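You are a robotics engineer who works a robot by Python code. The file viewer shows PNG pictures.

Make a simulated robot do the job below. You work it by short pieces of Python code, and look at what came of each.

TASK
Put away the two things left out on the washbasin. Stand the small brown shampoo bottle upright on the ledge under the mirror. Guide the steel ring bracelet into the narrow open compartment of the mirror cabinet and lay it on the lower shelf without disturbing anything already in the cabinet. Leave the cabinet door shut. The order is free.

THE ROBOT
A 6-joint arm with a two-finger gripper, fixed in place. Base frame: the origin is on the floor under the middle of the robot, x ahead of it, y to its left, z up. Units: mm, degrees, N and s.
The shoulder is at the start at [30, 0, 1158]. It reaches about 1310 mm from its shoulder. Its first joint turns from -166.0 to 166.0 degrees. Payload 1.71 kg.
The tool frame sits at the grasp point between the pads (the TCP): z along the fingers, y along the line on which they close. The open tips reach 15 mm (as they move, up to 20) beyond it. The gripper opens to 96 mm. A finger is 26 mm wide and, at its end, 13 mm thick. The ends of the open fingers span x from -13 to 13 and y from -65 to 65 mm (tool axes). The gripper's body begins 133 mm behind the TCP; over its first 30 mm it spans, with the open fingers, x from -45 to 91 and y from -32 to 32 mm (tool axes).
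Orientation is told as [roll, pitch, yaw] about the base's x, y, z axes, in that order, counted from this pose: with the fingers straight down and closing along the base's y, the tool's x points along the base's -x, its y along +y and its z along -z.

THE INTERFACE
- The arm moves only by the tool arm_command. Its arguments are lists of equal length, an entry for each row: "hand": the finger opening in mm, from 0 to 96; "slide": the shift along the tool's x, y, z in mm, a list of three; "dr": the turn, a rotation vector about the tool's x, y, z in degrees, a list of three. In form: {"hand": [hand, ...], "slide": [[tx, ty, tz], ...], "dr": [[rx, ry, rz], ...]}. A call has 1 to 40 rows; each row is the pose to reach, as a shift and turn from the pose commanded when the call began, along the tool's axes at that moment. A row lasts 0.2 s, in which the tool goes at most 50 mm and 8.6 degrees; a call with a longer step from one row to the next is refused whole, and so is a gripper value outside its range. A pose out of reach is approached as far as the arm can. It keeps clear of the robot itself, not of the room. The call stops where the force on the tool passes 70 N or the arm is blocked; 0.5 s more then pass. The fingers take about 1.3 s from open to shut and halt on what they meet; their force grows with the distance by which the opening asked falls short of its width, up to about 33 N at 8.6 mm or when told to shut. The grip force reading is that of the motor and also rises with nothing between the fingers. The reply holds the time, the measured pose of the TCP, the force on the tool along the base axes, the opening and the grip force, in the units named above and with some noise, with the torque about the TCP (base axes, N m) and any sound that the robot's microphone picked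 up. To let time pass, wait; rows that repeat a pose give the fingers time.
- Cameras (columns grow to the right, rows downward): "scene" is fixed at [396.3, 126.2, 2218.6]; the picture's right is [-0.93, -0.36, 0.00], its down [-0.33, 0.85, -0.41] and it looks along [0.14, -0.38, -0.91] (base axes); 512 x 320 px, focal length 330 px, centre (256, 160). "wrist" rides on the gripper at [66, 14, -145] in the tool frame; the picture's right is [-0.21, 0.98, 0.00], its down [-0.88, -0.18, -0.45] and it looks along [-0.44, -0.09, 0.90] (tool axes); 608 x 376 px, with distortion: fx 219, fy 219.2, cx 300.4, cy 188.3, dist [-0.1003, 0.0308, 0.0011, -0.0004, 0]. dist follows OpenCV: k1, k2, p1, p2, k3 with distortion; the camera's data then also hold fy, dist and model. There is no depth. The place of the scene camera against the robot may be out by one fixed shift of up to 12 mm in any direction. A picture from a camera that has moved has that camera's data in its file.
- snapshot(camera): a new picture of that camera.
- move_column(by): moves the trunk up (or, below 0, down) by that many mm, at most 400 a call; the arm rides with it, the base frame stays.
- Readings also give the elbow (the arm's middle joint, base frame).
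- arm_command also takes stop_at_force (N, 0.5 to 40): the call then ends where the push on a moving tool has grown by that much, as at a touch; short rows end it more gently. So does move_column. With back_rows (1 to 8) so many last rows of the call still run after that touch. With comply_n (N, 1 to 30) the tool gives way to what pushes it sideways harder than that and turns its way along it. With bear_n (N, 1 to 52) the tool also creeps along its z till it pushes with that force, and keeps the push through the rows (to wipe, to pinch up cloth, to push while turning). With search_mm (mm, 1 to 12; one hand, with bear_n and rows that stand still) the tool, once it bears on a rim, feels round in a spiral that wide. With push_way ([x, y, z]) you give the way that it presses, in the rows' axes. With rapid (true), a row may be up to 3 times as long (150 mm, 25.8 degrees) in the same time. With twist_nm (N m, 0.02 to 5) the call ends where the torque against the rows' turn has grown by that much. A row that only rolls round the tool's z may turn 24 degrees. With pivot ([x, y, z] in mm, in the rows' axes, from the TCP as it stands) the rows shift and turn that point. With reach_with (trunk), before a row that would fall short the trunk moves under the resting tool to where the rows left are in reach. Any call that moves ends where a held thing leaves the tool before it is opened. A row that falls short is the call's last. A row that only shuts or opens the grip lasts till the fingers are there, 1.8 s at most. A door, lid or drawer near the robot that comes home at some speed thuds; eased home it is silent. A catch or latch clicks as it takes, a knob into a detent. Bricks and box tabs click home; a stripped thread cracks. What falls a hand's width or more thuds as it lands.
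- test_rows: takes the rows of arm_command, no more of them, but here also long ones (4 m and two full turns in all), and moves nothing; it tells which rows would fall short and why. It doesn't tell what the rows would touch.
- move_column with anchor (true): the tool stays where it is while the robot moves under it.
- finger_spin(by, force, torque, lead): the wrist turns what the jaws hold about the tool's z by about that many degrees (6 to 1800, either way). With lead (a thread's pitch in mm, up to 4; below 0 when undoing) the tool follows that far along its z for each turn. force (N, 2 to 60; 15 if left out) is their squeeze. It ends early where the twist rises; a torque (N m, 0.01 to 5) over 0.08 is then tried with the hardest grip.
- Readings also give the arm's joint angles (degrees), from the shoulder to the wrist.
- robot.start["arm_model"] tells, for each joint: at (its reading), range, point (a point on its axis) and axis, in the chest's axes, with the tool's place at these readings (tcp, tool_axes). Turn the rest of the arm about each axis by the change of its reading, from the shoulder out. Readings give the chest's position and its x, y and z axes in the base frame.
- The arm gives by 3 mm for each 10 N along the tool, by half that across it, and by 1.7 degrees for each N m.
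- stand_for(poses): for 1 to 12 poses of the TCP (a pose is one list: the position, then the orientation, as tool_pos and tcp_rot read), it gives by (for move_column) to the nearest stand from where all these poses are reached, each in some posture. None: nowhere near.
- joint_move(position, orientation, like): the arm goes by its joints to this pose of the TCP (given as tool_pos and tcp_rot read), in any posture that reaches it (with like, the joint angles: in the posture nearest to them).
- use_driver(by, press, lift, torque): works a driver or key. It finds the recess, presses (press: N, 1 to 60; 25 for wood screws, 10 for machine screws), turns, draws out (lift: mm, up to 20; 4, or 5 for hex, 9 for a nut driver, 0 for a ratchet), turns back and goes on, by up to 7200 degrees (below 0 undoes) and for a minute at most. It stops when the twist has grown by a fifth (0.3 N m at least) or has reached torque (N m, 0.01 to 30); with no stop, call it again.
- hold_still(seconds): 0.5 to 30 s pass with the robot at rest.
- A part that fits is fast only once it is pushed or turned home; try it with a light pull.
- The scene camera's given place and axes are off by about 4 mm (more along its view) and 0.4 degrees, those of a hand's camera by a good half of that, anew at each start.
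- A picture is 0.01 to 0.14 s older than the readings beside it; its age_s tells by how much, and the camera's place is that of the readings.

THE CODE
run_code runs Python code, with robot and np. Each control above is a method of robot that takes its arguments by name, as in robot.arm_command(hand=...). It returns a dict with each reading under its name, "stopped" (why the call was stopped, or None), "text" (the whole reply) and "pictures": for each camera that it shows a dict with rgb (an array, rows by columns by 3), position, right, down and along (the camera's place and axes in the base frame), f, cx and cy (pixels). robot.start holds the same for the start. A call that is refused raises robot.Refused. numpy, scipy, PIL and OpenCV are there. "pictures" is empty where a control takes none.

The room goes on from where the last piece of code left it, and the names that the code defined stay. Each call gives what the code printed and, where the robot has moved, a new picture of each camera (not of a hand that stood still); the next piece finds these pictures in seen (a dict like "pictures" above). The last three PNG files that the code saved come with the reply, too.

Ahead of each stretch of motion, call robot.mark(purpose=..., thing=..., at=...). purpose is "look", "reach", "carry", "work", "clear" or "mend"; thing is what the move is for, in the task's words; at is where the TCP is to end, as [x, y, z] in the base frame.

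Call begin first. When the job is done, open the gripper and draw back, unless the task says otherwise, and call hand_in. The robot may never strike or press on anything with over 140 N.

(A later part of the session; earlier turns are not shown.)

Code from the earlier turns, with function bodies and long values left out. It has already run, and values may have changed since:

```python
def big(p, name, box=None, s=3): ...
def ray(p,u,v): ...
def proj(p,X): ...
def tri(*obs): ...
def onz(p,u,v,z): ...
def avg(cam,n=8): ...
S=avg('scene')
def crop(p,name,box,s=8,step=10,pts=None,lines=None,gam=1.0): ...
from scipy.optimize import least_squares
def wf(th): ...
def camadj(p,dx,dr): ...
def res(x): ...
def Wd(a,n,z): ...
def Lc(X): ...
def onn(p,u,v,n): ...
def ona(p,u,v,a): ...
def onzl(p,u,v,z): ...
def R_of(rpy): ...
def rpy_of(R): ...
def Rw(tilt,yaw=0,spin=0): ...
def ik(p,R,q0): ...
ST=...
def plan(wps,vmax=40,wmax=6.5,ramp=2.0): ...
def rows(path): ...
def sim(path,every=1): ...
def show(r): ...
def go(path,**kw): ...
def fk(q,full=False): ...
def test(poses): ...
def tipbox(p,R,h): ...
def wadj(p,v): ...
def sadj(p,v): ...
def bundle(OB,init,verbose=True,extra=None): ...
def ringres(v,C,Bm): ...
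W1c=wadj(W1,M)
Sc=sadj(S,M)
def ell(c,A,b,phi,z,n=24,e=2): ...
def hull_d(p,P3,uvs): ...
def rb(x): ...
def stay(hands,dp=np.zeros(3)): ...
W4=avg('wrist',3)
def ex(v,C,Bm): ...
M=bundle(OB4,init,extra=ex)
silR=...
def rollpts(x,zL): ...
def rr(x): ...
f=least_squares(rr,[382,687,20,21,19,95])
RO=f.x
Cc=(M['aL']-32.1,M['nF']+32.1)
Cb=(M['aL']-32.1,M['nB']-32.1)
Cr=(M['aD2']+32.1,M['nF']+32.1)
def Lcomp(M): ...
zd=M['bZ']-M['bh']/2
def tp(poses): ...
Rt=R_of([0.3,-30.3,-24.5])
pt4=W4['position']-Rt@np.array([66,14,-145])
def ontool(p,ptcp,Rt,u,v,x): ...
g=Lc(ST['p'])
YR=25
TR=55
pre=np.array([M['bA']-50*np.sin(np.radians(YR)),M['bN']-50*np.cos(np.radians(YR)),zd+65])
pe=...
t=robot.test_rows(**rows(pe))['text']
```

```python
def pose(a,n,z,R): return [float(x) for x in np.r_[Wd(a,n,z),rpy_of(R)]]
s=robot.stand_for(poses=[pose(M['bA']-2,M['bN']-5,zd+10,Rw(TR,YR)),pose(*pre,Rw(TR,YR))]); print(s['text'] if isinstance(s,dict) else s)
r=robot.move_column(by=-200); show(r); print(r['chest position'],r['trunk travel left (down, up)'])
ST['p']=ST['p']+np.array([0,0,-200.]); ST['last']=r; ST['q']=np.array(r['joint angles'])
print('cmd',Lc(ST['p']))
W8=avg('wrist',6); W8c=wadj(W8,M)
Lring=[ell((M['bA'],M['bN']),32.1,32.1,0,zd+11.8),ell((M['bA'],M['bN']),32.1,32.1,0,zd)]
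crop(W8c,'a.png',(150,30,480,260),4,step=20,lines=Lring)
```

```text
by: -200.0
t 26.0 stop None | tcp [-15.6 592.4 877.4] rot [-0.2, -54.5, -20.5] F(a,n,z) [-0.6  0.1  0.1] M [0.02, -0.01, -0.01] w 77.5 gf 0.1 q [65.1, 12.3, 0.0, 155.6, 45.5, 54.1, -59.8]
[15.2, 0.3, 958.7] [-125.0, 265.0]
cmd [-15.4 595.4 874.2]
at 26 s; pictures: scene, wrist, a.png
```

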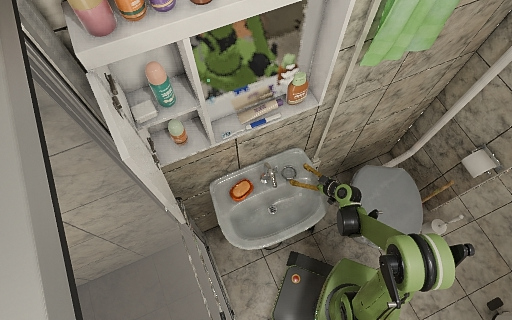

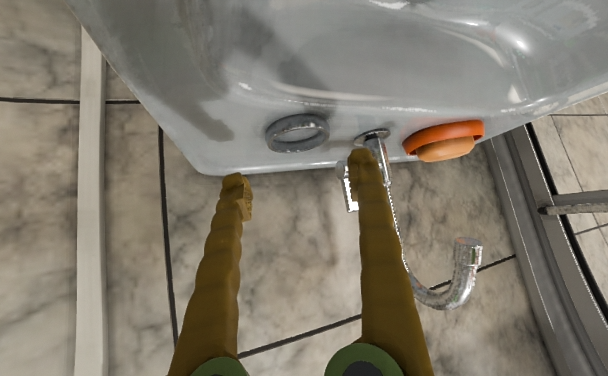

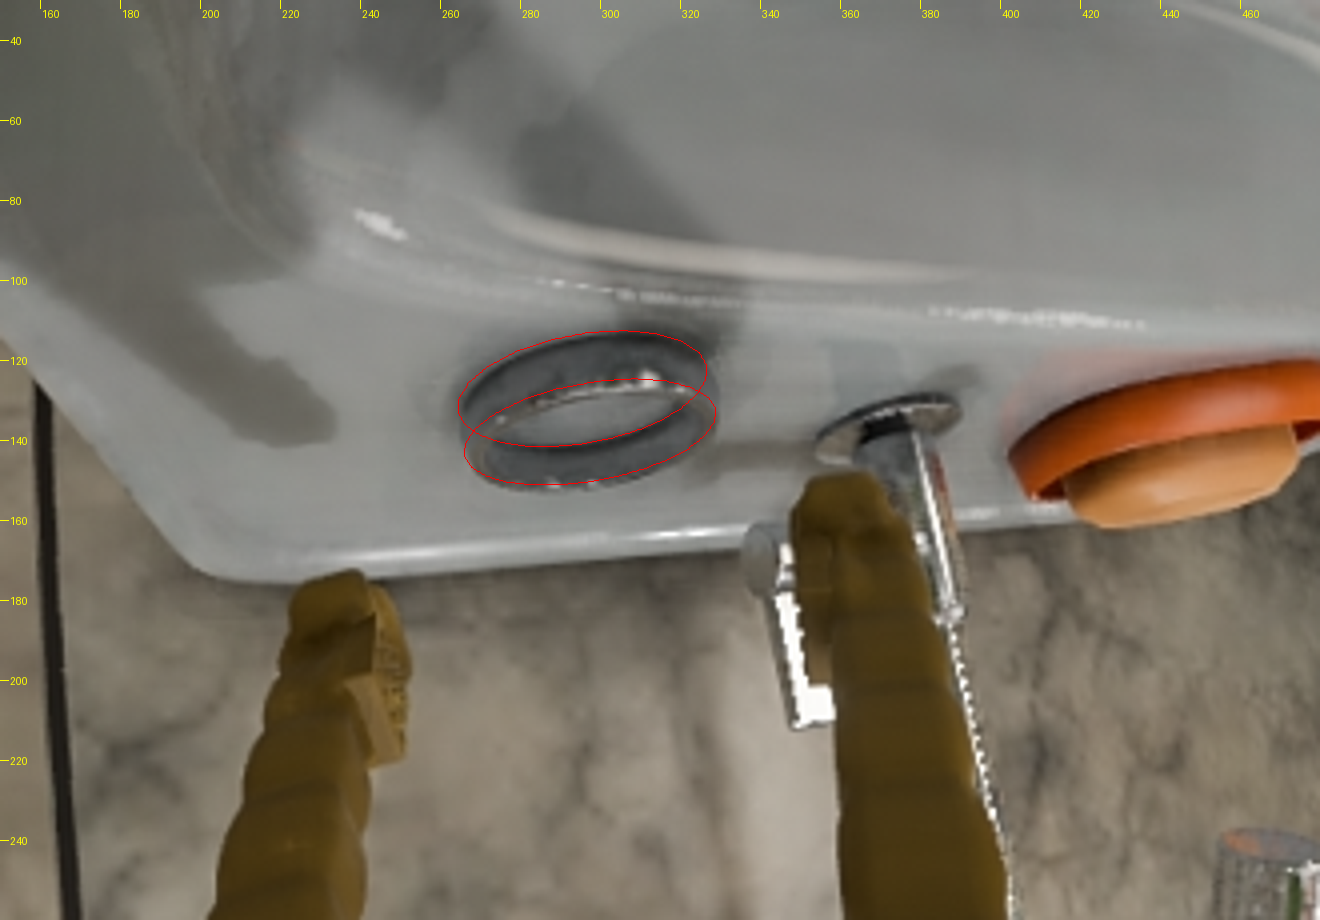

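```python
r=ST['last']; Rt=R_of(r['tcp_rot']); pt8=np.array(r['tool_pos'])
crop(W8,'a.png',(210,160,270,235),14,step=5,gam=0.6)
crop(W8,'b.png',(335,135,395,215),14,step=5,gam=0.6)
crop(S,'c.png',(265,110,300,145),24,step=5)
def ony(p,u,v,y):
    o,d=ray(p,u,v); o=Rt.T@(o-pt8); d=Rt.T@d; return o+d*(y-o[1])/d[1]
for uv in [(240,173),(243.5,177),(248,179),(251.5,188),(252.7,197),(251,218),(243,222),(243.5,199)]: print(uv,ony(W8c,*uv,-38.75))
```

```text
(240, 173) [ 20.7 -38.8  -6.2]
(243.5, 177) [ 16.  -38.7  -2.4]
(248, 179) [ 10.9 -38.7   5.3]
(251.5, 188) [  2.8 -38.8   6.3]
(252.7, 197) [ -3.  -38.8   2.2]
(251, 218) [-10.3 -38.8 -15.4]
(243, 222) [ -3.3 -38.8 -30.1]
(243.5, 199) [  5.7 -38.8 -16.2]
at 26 s; pictures: a.png, b.png, c.png
```

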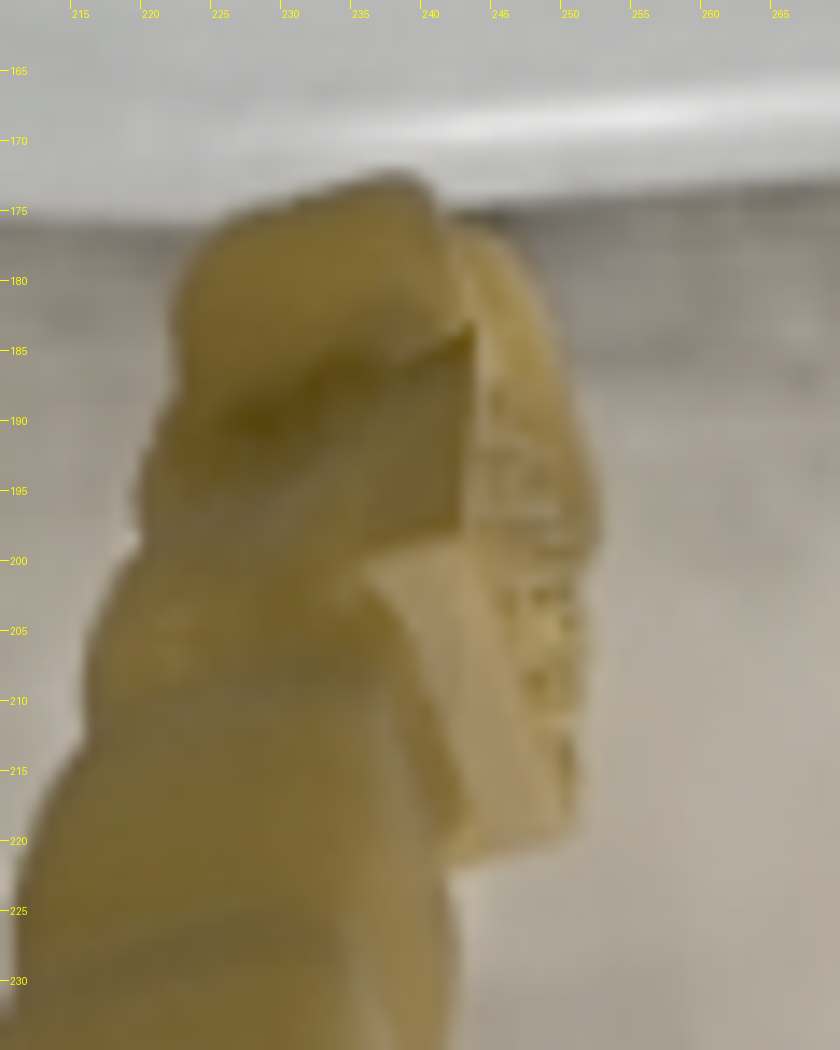

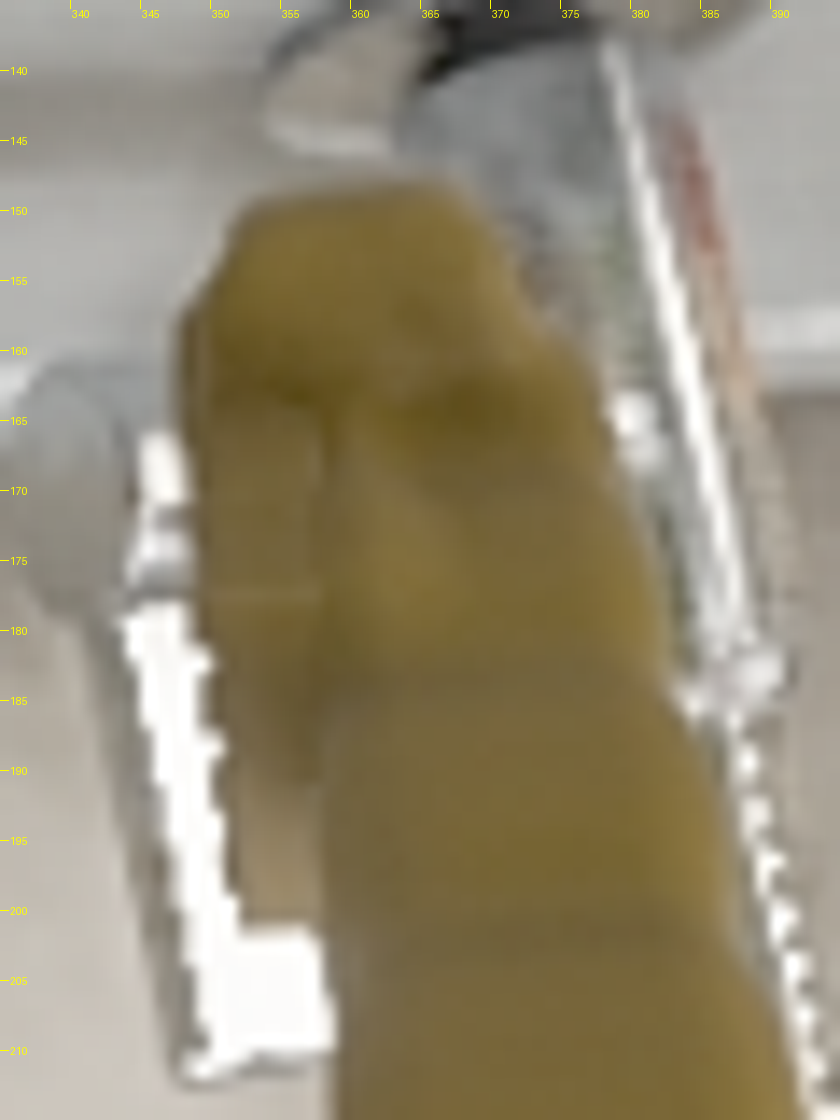

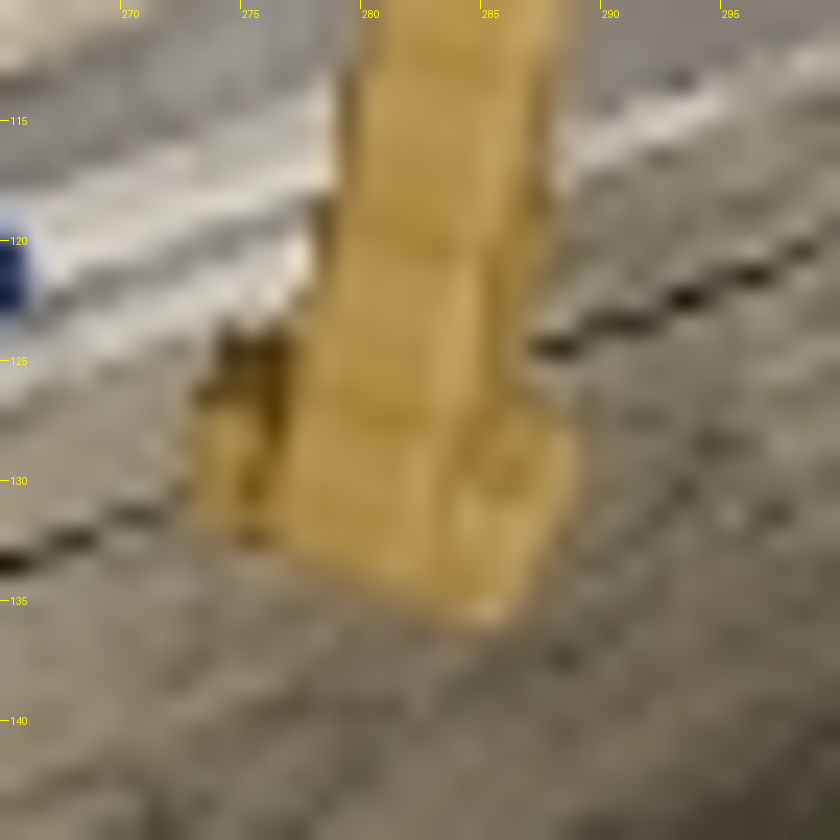

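```python
ST['p']=np.array(ST['last']['tool_pos']); 
fw=np.array([np.sin(np.radians(YR)),np.cos(np.radians(YR))])
G=np.array([M['bA'],M['bN']])-5*fw
pf=plan([(G[0]-3,G[1]-7,zd+36,Rw(TR,YR),78),(G[0],G[1],zd+24,Rw(TR,YR),78)],vmax=18)
t=robot.test_rows(**rows(pf+[(Wd(G[0],G[1],zd+12),Rw(TR,YR),78)]))['text']; print(t)
if 'every row' in t:
    r=go(pf)
    W9=avg('wrist',4); W9c=wadj(W9,M)
    crop(W9c,'a.png',(200,110,410,240),6,step=10,lines=Lring,gam=0.7)
```

```text
every row is in reach
t 27.5 stop None | tcp [  1.4 636.  833.6] rot [-0.2, -54.6, -20.5] F(a,n,z) [-0.3  0.4  0.1] M [0.01, -0.01, 0.01] w 77.5 gf 0.1 q [60.8, 22.2, 0.0, 161.7, 43.1, 51.1, -55.9]
  > joints allow a turn about the tool's z of: [220.0, -110.0]
  err [-2.2 -0.1  0.4] [0.4 0.4 0.1]
at 28 s; pictures: scene, wrist, a.png
```

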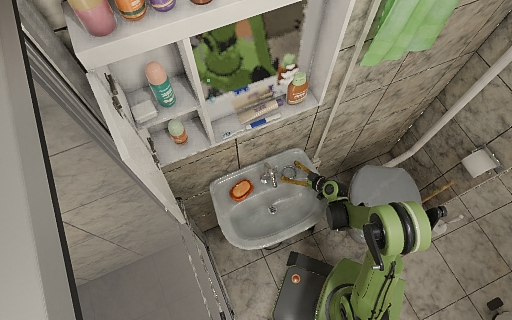

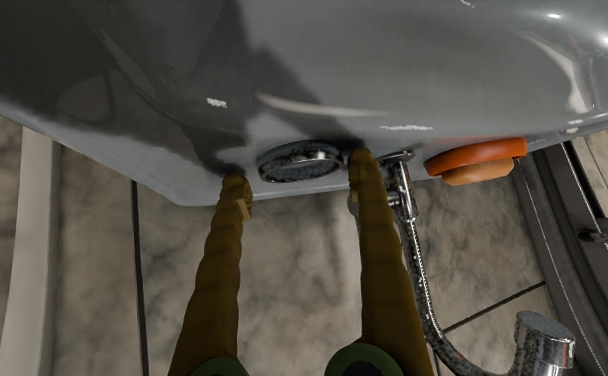

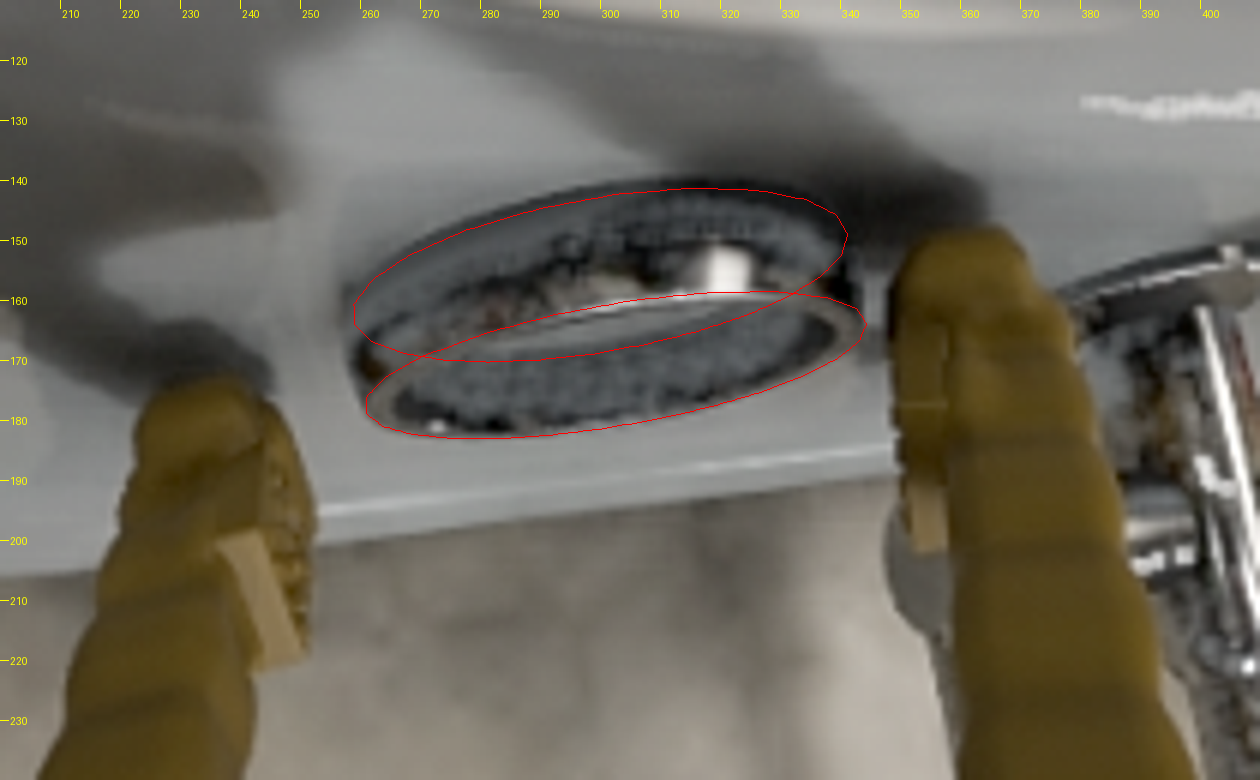

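```python
pg=[(Wd(G[0]+1,G[1]-0.3,z),Rw(TR,YR),78) for z in np.arange(zd+22.5,zd+11,-1.5)]
r=go(pg,stop_at_force=2.5)
W10=avg('wrist',4); W10c=wadj(W10,M)
crop(W10c,'a.png',(200,110,410,240),6,step=10,lines=Lring,gam=0.7)
```

```text
t 29.1 stop stopped in row 5: the force on the tool changed by as much as was asked; the commanded pose now lies on the row's line, as far along as the tool got | tcp [  3.2 636.5 826.3] rot [-0.1, -54.5, -20.5] F(a,n,z) [-0.1 -0.1 -0.3] M [-0.02, -0.02, 0.0] w 77.5 gf 0.0 q [60.6, 23.1, 0.0, 162.7, 43.0, 51.0, -55.7]
  > joints allow a turn about the tool's z of: [220.0, -110.0]
  > stopped in row 5: the force on the tool changed by as much as was asked; the commanded pose now lies on the row's line, as far along as the tool got
  err [-1.4  0.6  5.1] [0.3 0.5 0.1]
at 29 s; pictures: scene, wrist, a.png
```

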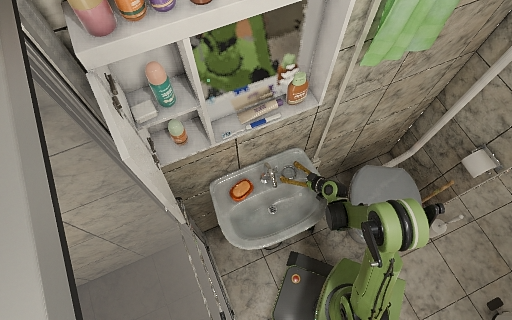

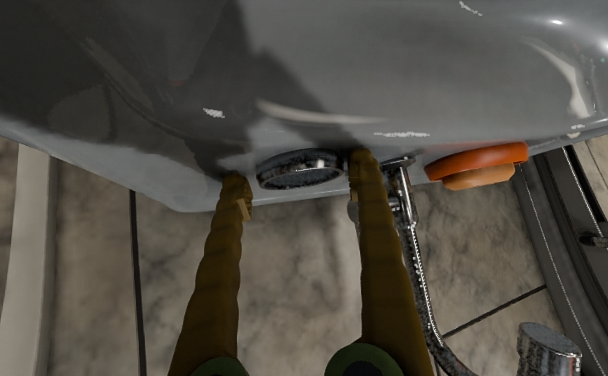

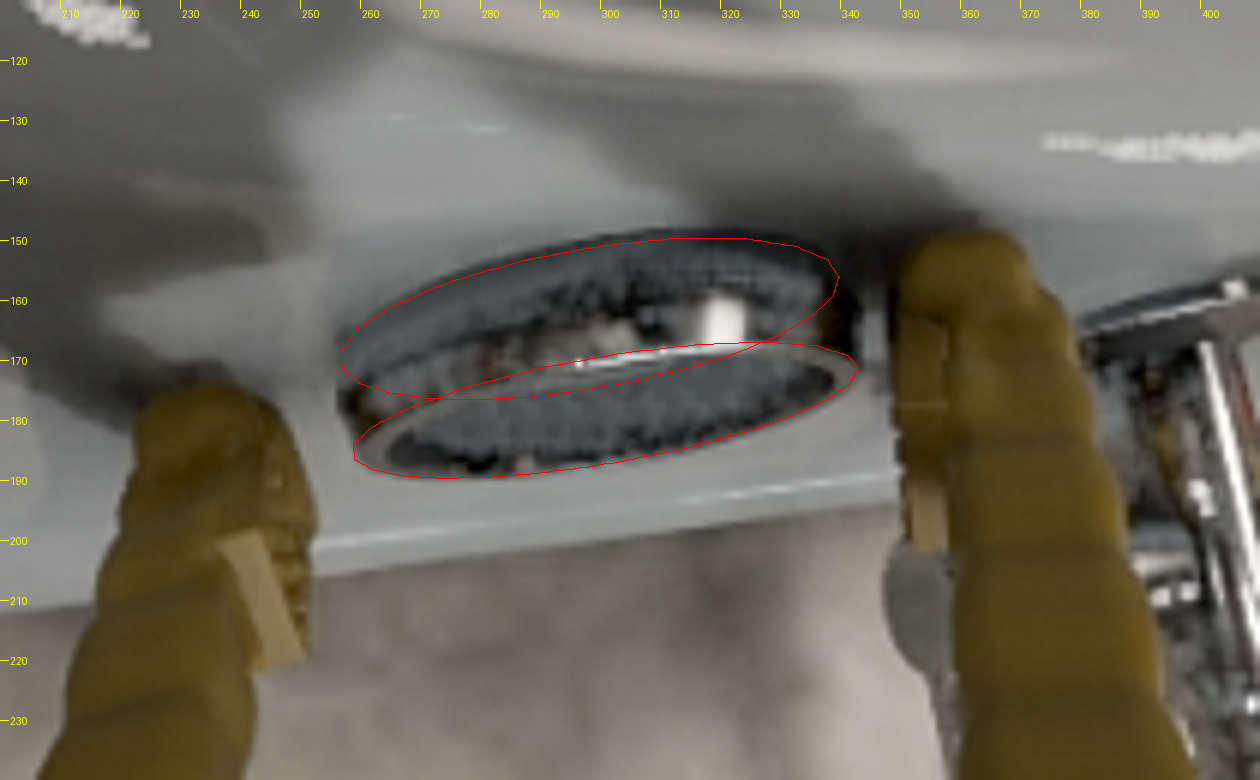

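```python
ph=[(ST['p']+np.array([0,0,0.8]),ST['R'],h) for h in (70,54)]
r=go(ph)
W11=avg('wrist',4); W11c=wadj(W11,M); r11=r
crop(W11c,'a.png',(200,110,410,240),6,step=10,lines=Lring,gam=0.7)
```

```text
t 31.2 stop None | tcp [  5.2 635.8 827.6] rot [0.2, -54.9, -20.7] F(a,n,z) [0.1 0.8 1. ] M [0.0, 0.01, 0.02] w 64.1 gf 28.4 q [60.5, 23.1, 0.0, 162.6, 43.3, 50.9, -55.7]
  > joints allow a turn about the tool's z of: [220.0, -110.0]
  err [ 1.9 -0.6  0.5] [-0.1 -0.4  0.1]
at 31 s; pictures: scene, wrist, a.png
```

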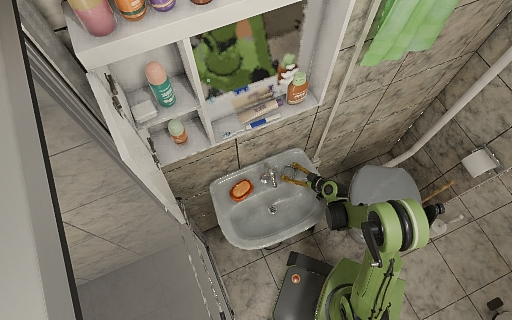

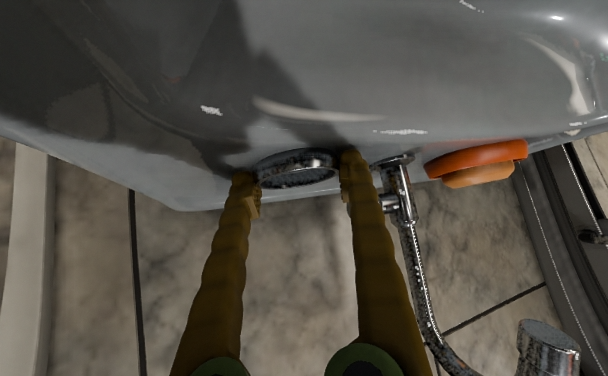

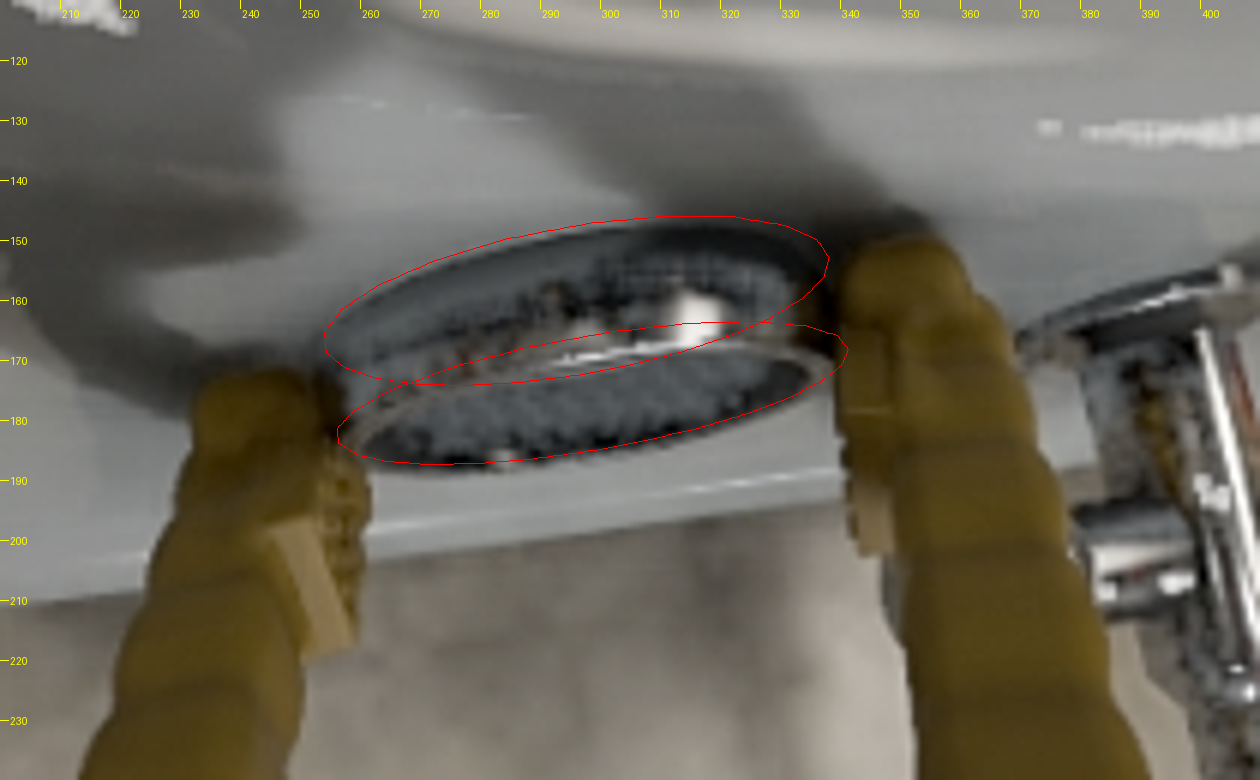

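```python
robot.mark(purpose='carry',thing='steel ring bracelet',at=[float(x) for x in Wd(382,681,1377)])
g=Lc(ST['p'])
pi_=plan([(g[0]-3,g[1]-6,g[2]+45,Rw(TR,YR),52)],vmax=20)
r=go(pi_); r12=r
W12=avg('wrist',6); W12c=wadj(W12,M)
crop(W12c,'a.png',(230,125,370,215),9,step=10,gam=0.7)
```

```text
t 32.6 stop None | tcp [  1.  630.4 871.4] rot [0.0, -55.3, -20.2] F(a,n,z) [ 0.4 -0.4 -0.3] M [0.02, 0.02, -0.02] w 64.1 gf 29.3 q [61.6, 16.0, 0.0, 155.6, 44.8, 51.7, -57.6]
  > joints allow a turn about the tool's z of: [220.0, -110.0]
  err [ 0.7 -0.1 -0.7] [-0.1 -0.3 -0. ]
at 33 s; pictures: scene, wrist, a.png
```

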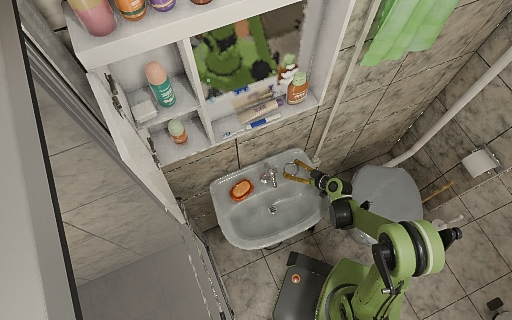

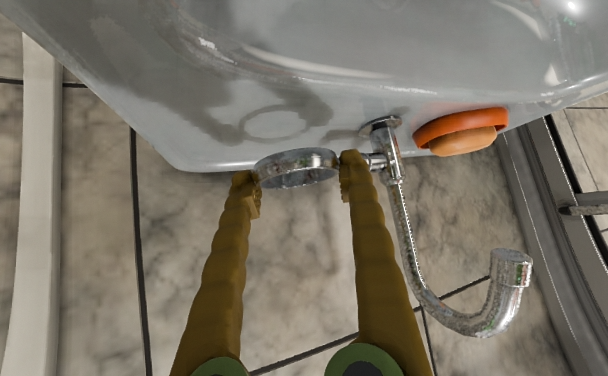

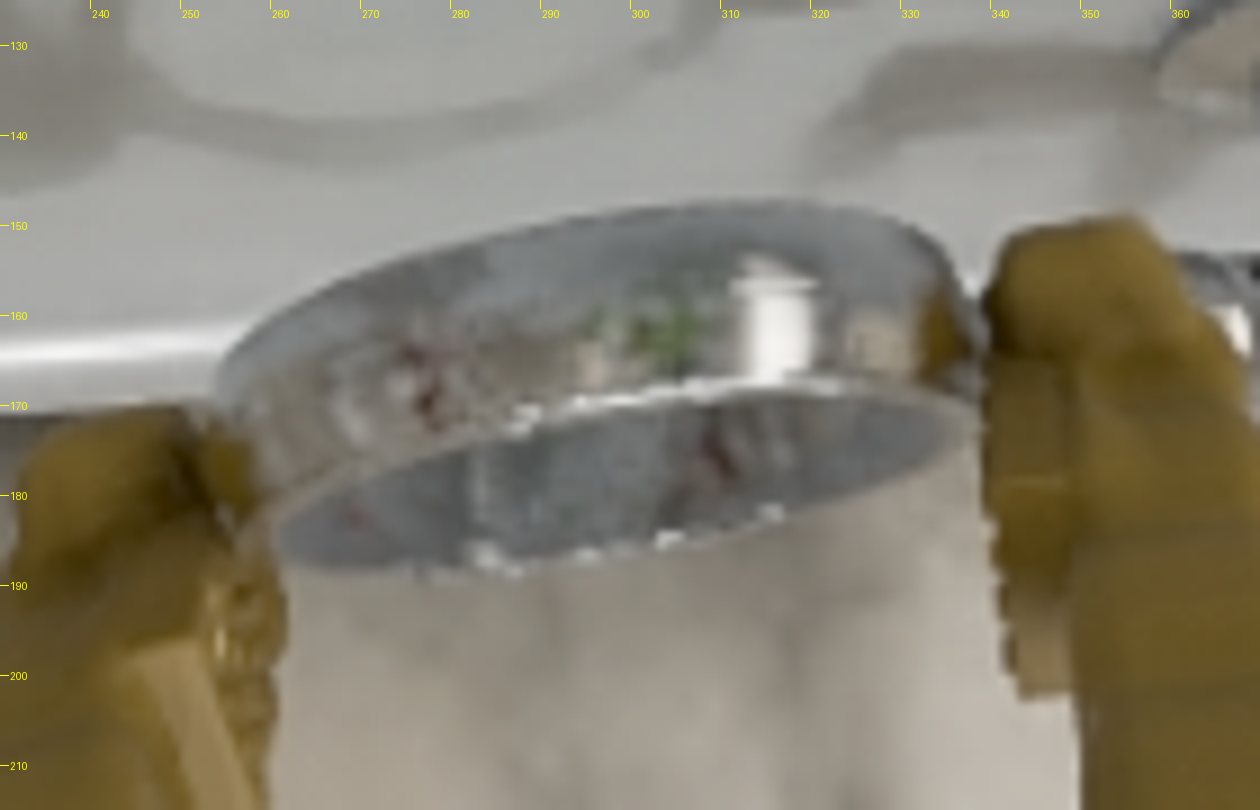

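```python
YC=14
for cand in ([(5,622,1020,Rw(TR,YR),52),(120,605,1150,Rw(TR,YR),52),(320,584,1330,Rw(TR,22),52),(357,586,1482,Rw(TR,YC),52)],):
    pj=plan(cand,vmax=36)
    for w in pj:
        tb=tipbox(w[0],w[1],65); print(Lc(w[0]),'maxa',round(tb[:,0].max()),'minz',round(tb[:,2].min()))
    t=robot.test_rows(**rows(pj))['text']; print(t)
```

```text
[  0.3 630.2 880.7] maxa 53 minz 861
[  0.5 629.1 906.4] maxa 54 minz 887
[  1.2 627.4 940.8] maxa 54 minz 922
[  2.5 625.3 975.1] maxa 56 minz 956
[   4.3  622.9 1009.3] maxa 57 minz 990
[  11.2  619.8 1042.5] maxa 64 minz 1023
[  30.7  616.4 1070.5] maxa 84 minz 1051
[  55.3  613.  1094.2] maxa 109 minz 1075
[  81.6  609.7 1116.1] maxa 135 minz 1097
[ 107.7  606.5 1138.3] maxa 161 minz 1119
[ 132.4  603.4 1161.9] maxa 186 minz 1143
[ 158.7  600.2 1183.8] maxa 212 minz 1165
[ 186.2  596.9 1204.2] maxa 239 minz 1185
[ 214.1  593.6 1224. ] maxa 267 minz 1205
[ 241.8  590.5 1244.1] maxa 295 minz 1225
[ 268.5  587.7 1265.5] maxa 322 minz 1246
[ 293.1  585.4 1289.4] maxa 346 minz 1270
[ 313.5  584.1 1317. ] maxa 367 minz 1298
[ 327.4  584.  1348.3] maxa 381 minz 1329
[ 338.6  584.1 1380.8] maxa 392 minz 1362
[ 347.5  584.4 1414. ] maxa 401 minz 1395
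[ 353.7  585.  1447.8] maxa 407 minz 1429
[ 356.5  585.7 1473.4] maxa 409 minz 1454
[ 357.  586. 1482.] maxa 410 minz 1463
would fall short: row 9, 10, 11, 12, 13, 14, 15, 16, 17, 18, 19, 20, 21, 22, 23, 24 (row 9: the arm would meet the robot's body; short by 26.0 mm and 0.0 degrees; another posture of the arm reaches the last pose; with reach_with the robot looks for a place from which the rows are in reach)
at 33 s; pictures: scene, wrist
```

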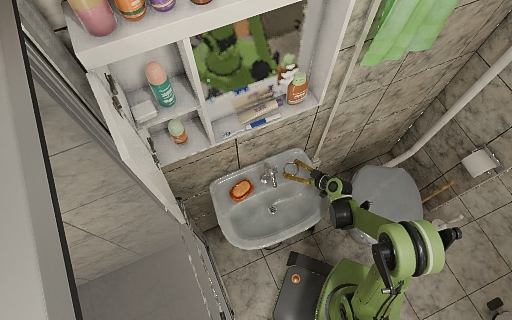

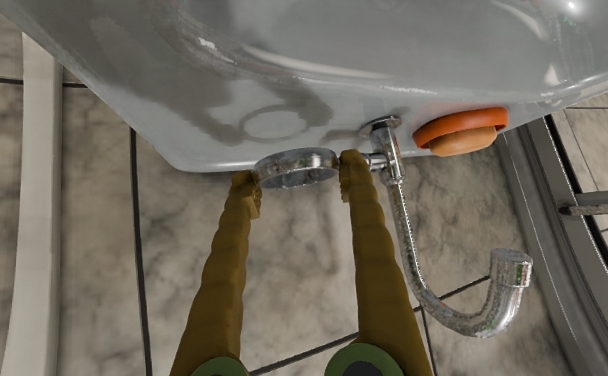

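```python
cands=[[(5,640,1020,Rw(TR,YR),52),(120,675,1095,Rw(TR,20),52),(320,650,1180,Rw(TR,12),52),(365,586,1310,Rw(TR,10),52),(360,586,1482,Rw(TR,12),52)],
[(5,640,1020,Rw(TR,YR),52),(120,675,1095,Rw(TR,20),52),(330,650,1170,Rw(TR,10),52),(375,586,1300,Rw(TR,5),52),(365,586,1482,Rw(TR,12),52)],
[(5,635,1020,Rw(TR,30),52),(120,650,1110,Rw(TR,50),52),(300,600,1260,Rw(TR,60),52),(350,586,1380,Rw(TR,40),52),(360,586,1482,Rw(TR,14),52)]]
for c in cands:
    pj=plan(c,vmax=36); print(len(pj),robot.test_rows(**rows(pj))['text'][:330])
```

```text
26 every row is in reach
26 every row is in reach
25 every row is in reach
at 33 s; pictures: scene, wrist
```

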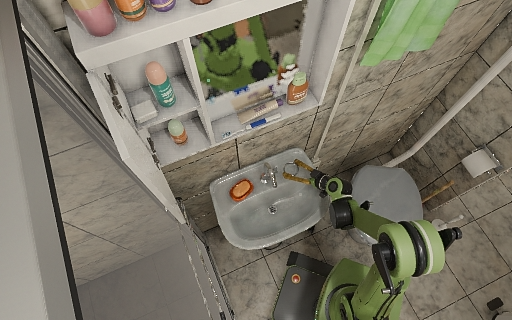

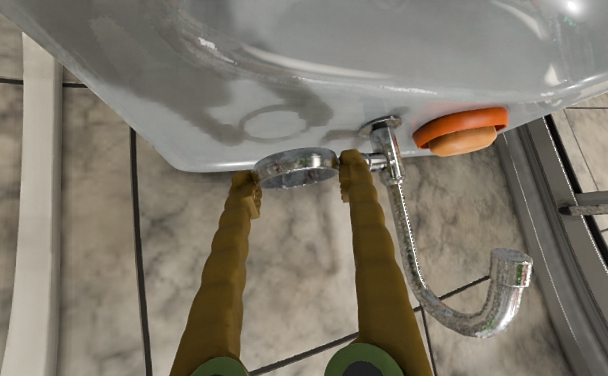

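```python
YC=12
pj=plan([(5,638,1025,Rw(TR,YR),52),(120,672,1100,Rw(TR,20),52),(320,650,1180,Rw(TR,12),52),(362,585,1305,Rw(TR,YC),52),(362,585,1482,Rw(TR,YC),52)],vmax=36)
ok=True
for p,R,h in pj:
    tb=tipbox(p,R,65); l=Lc(p)
    if tb[:,0].max()>90 and tb[:,0].min()<140 and tb[:,2].min()<1035: ok=False; print('tap',l)
    if l[2]+25>1340 and l[1]+40>628: ok=False; print('cab',l)
t=robot.test_rows(**rows(pj))['text']; print(ok,t)
if ok and 'every row' in t:
    r=go(pj); r13=r
    W13=avg('wrist',8); W13c=wadj(W13,M); S13=avg('scene',2)
    crop(W13c,'a.png',(130,0,470,280),4,step=20,lines=Lcomp(M)+rollpts(RO,M['zL']))
    crop(S13,'b.png',(110,60,310,260),6,step=20)
```

```text
True every row is in reach
t 38.9 stop None | tcp [ 356.7  584.3 1483.7] rot [0.4, -55.5, -33.8] F(a,n,z) [0.9 0.5 0.2] M [0.0, -0.01, 0.02] w 64.1 gf 28.6 q [6.6, -9.7, 0.0, 66.5, -33.4, 41.8, 42.4]
  > joints allow a turn about the tool's z of: [130.0, -210.0]
  err [-5.3 -0.7  1.7] [ 0.  -0.5  0.3]
at 39 s; pictures: scene, wrist, a.png, b.png
```

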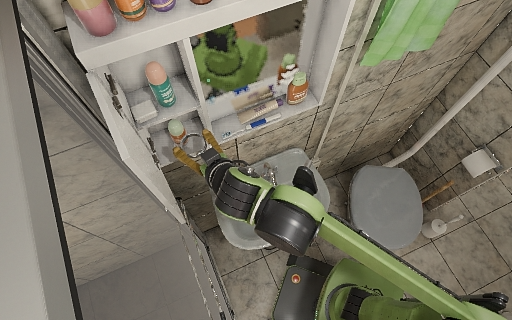

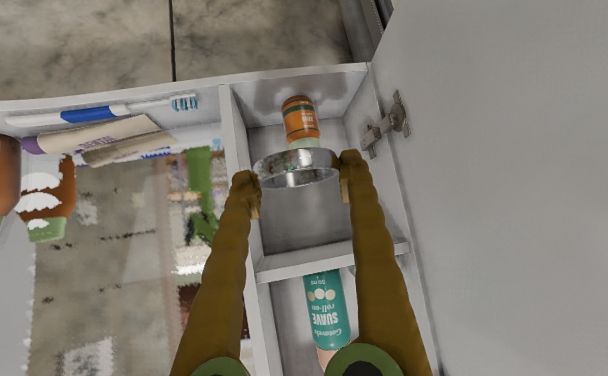

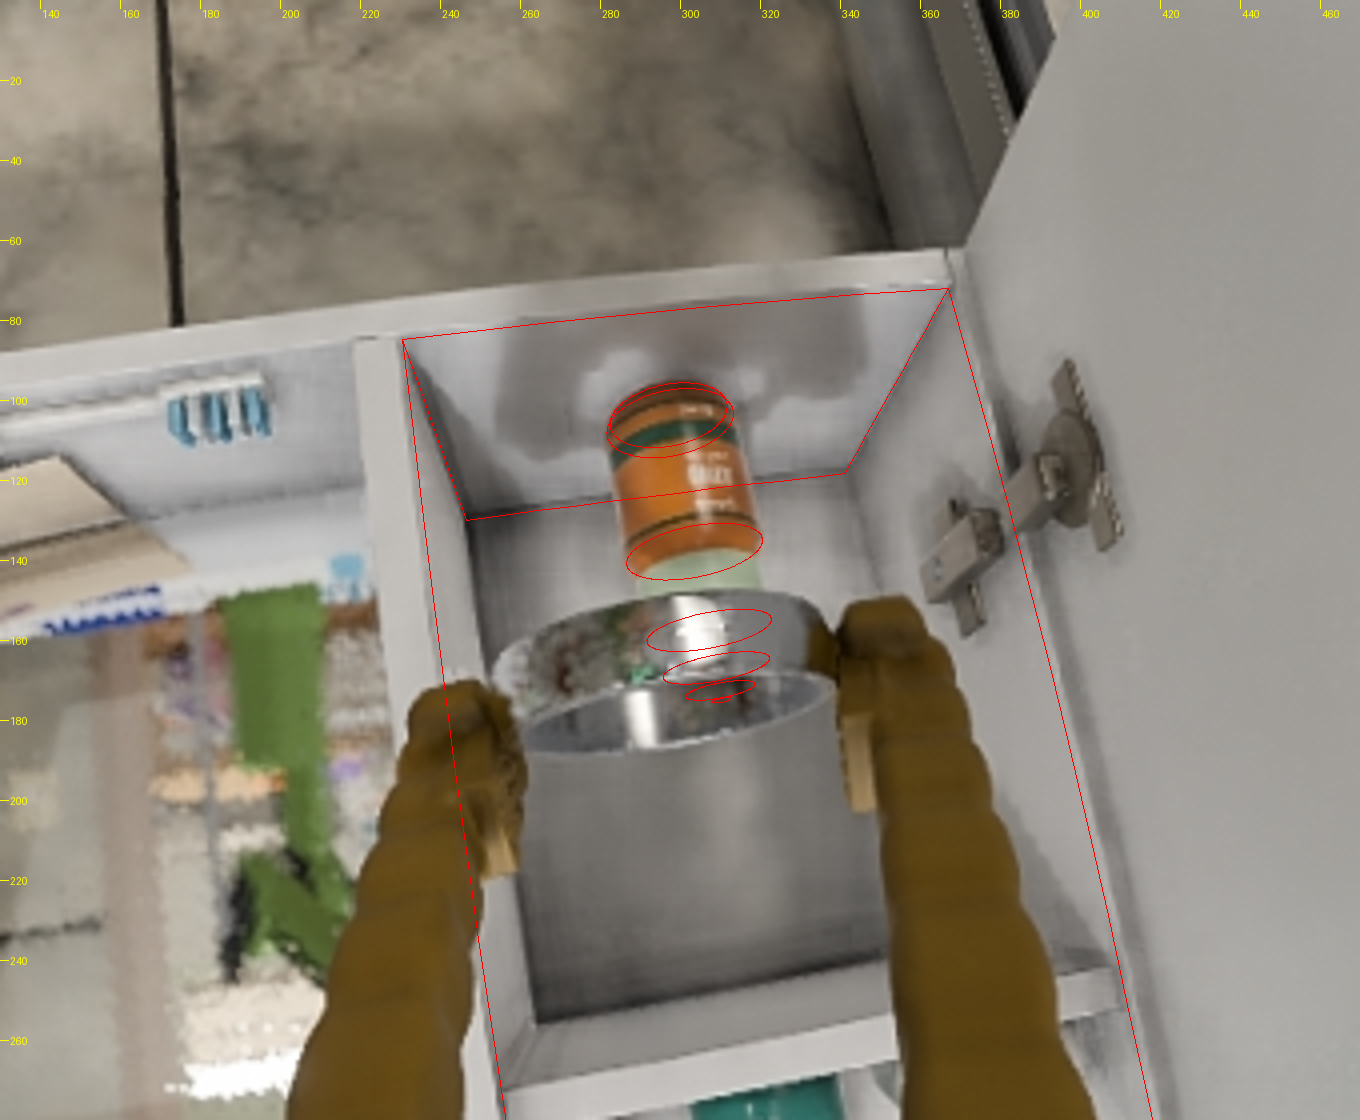

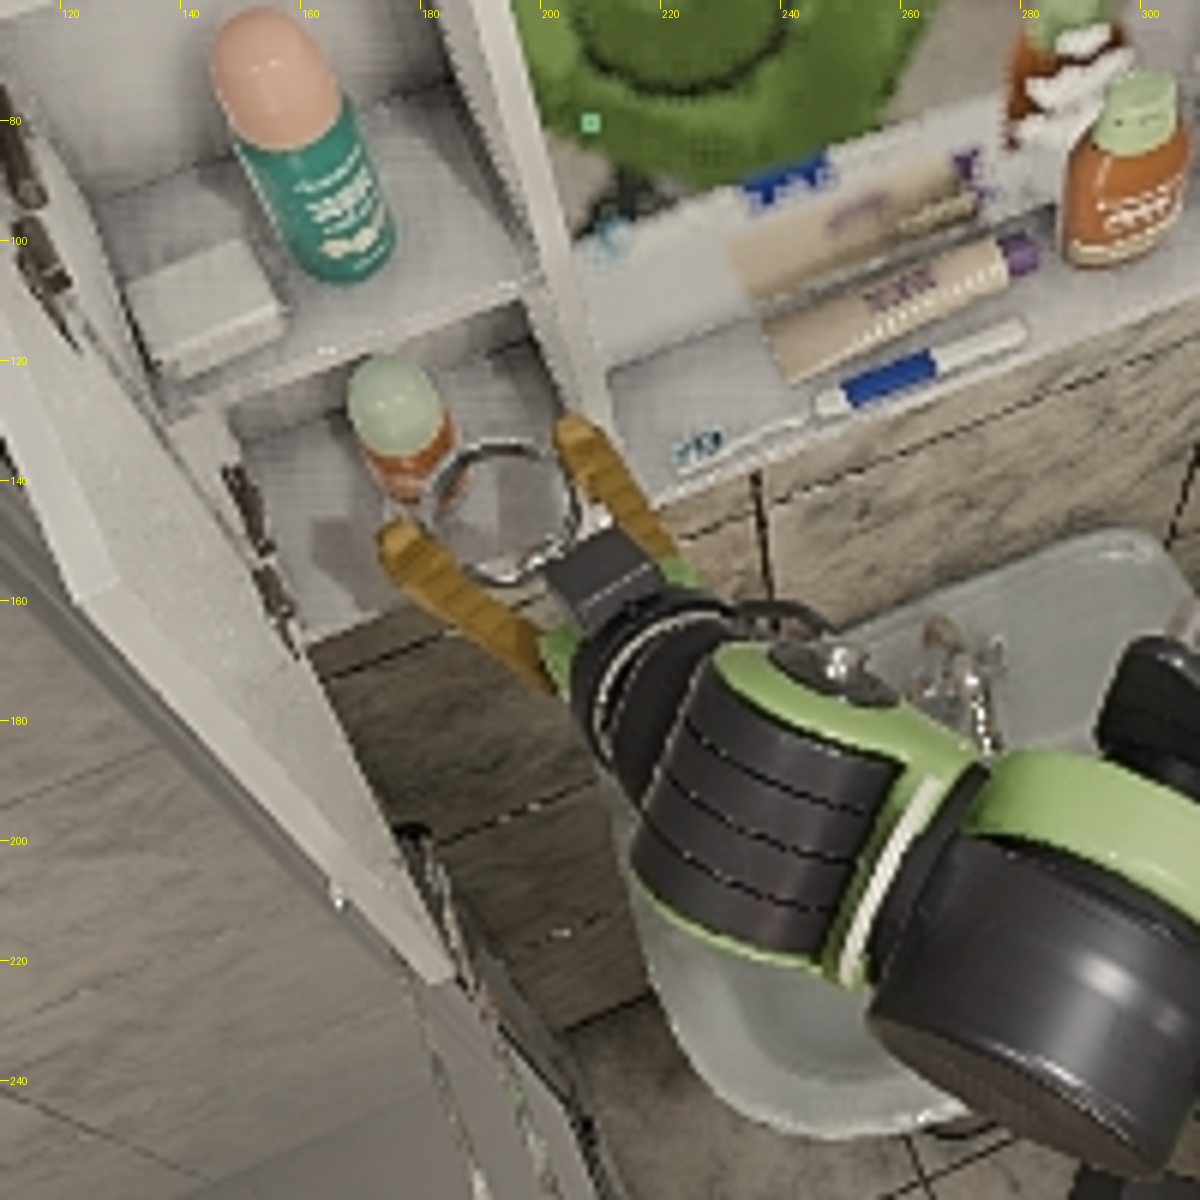

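```python
crop(W13,'a.png',(215,55,385,150),9,step=5,gam=1.1)
crop(W13,'b.png',(240,135,360,205),12,step=5,gam=0.9)
crop(W13,'c.png',(235,220,435,300),7,step=10)
```

```text
at 39 s; pictures: a.png, b.png, c.png
```

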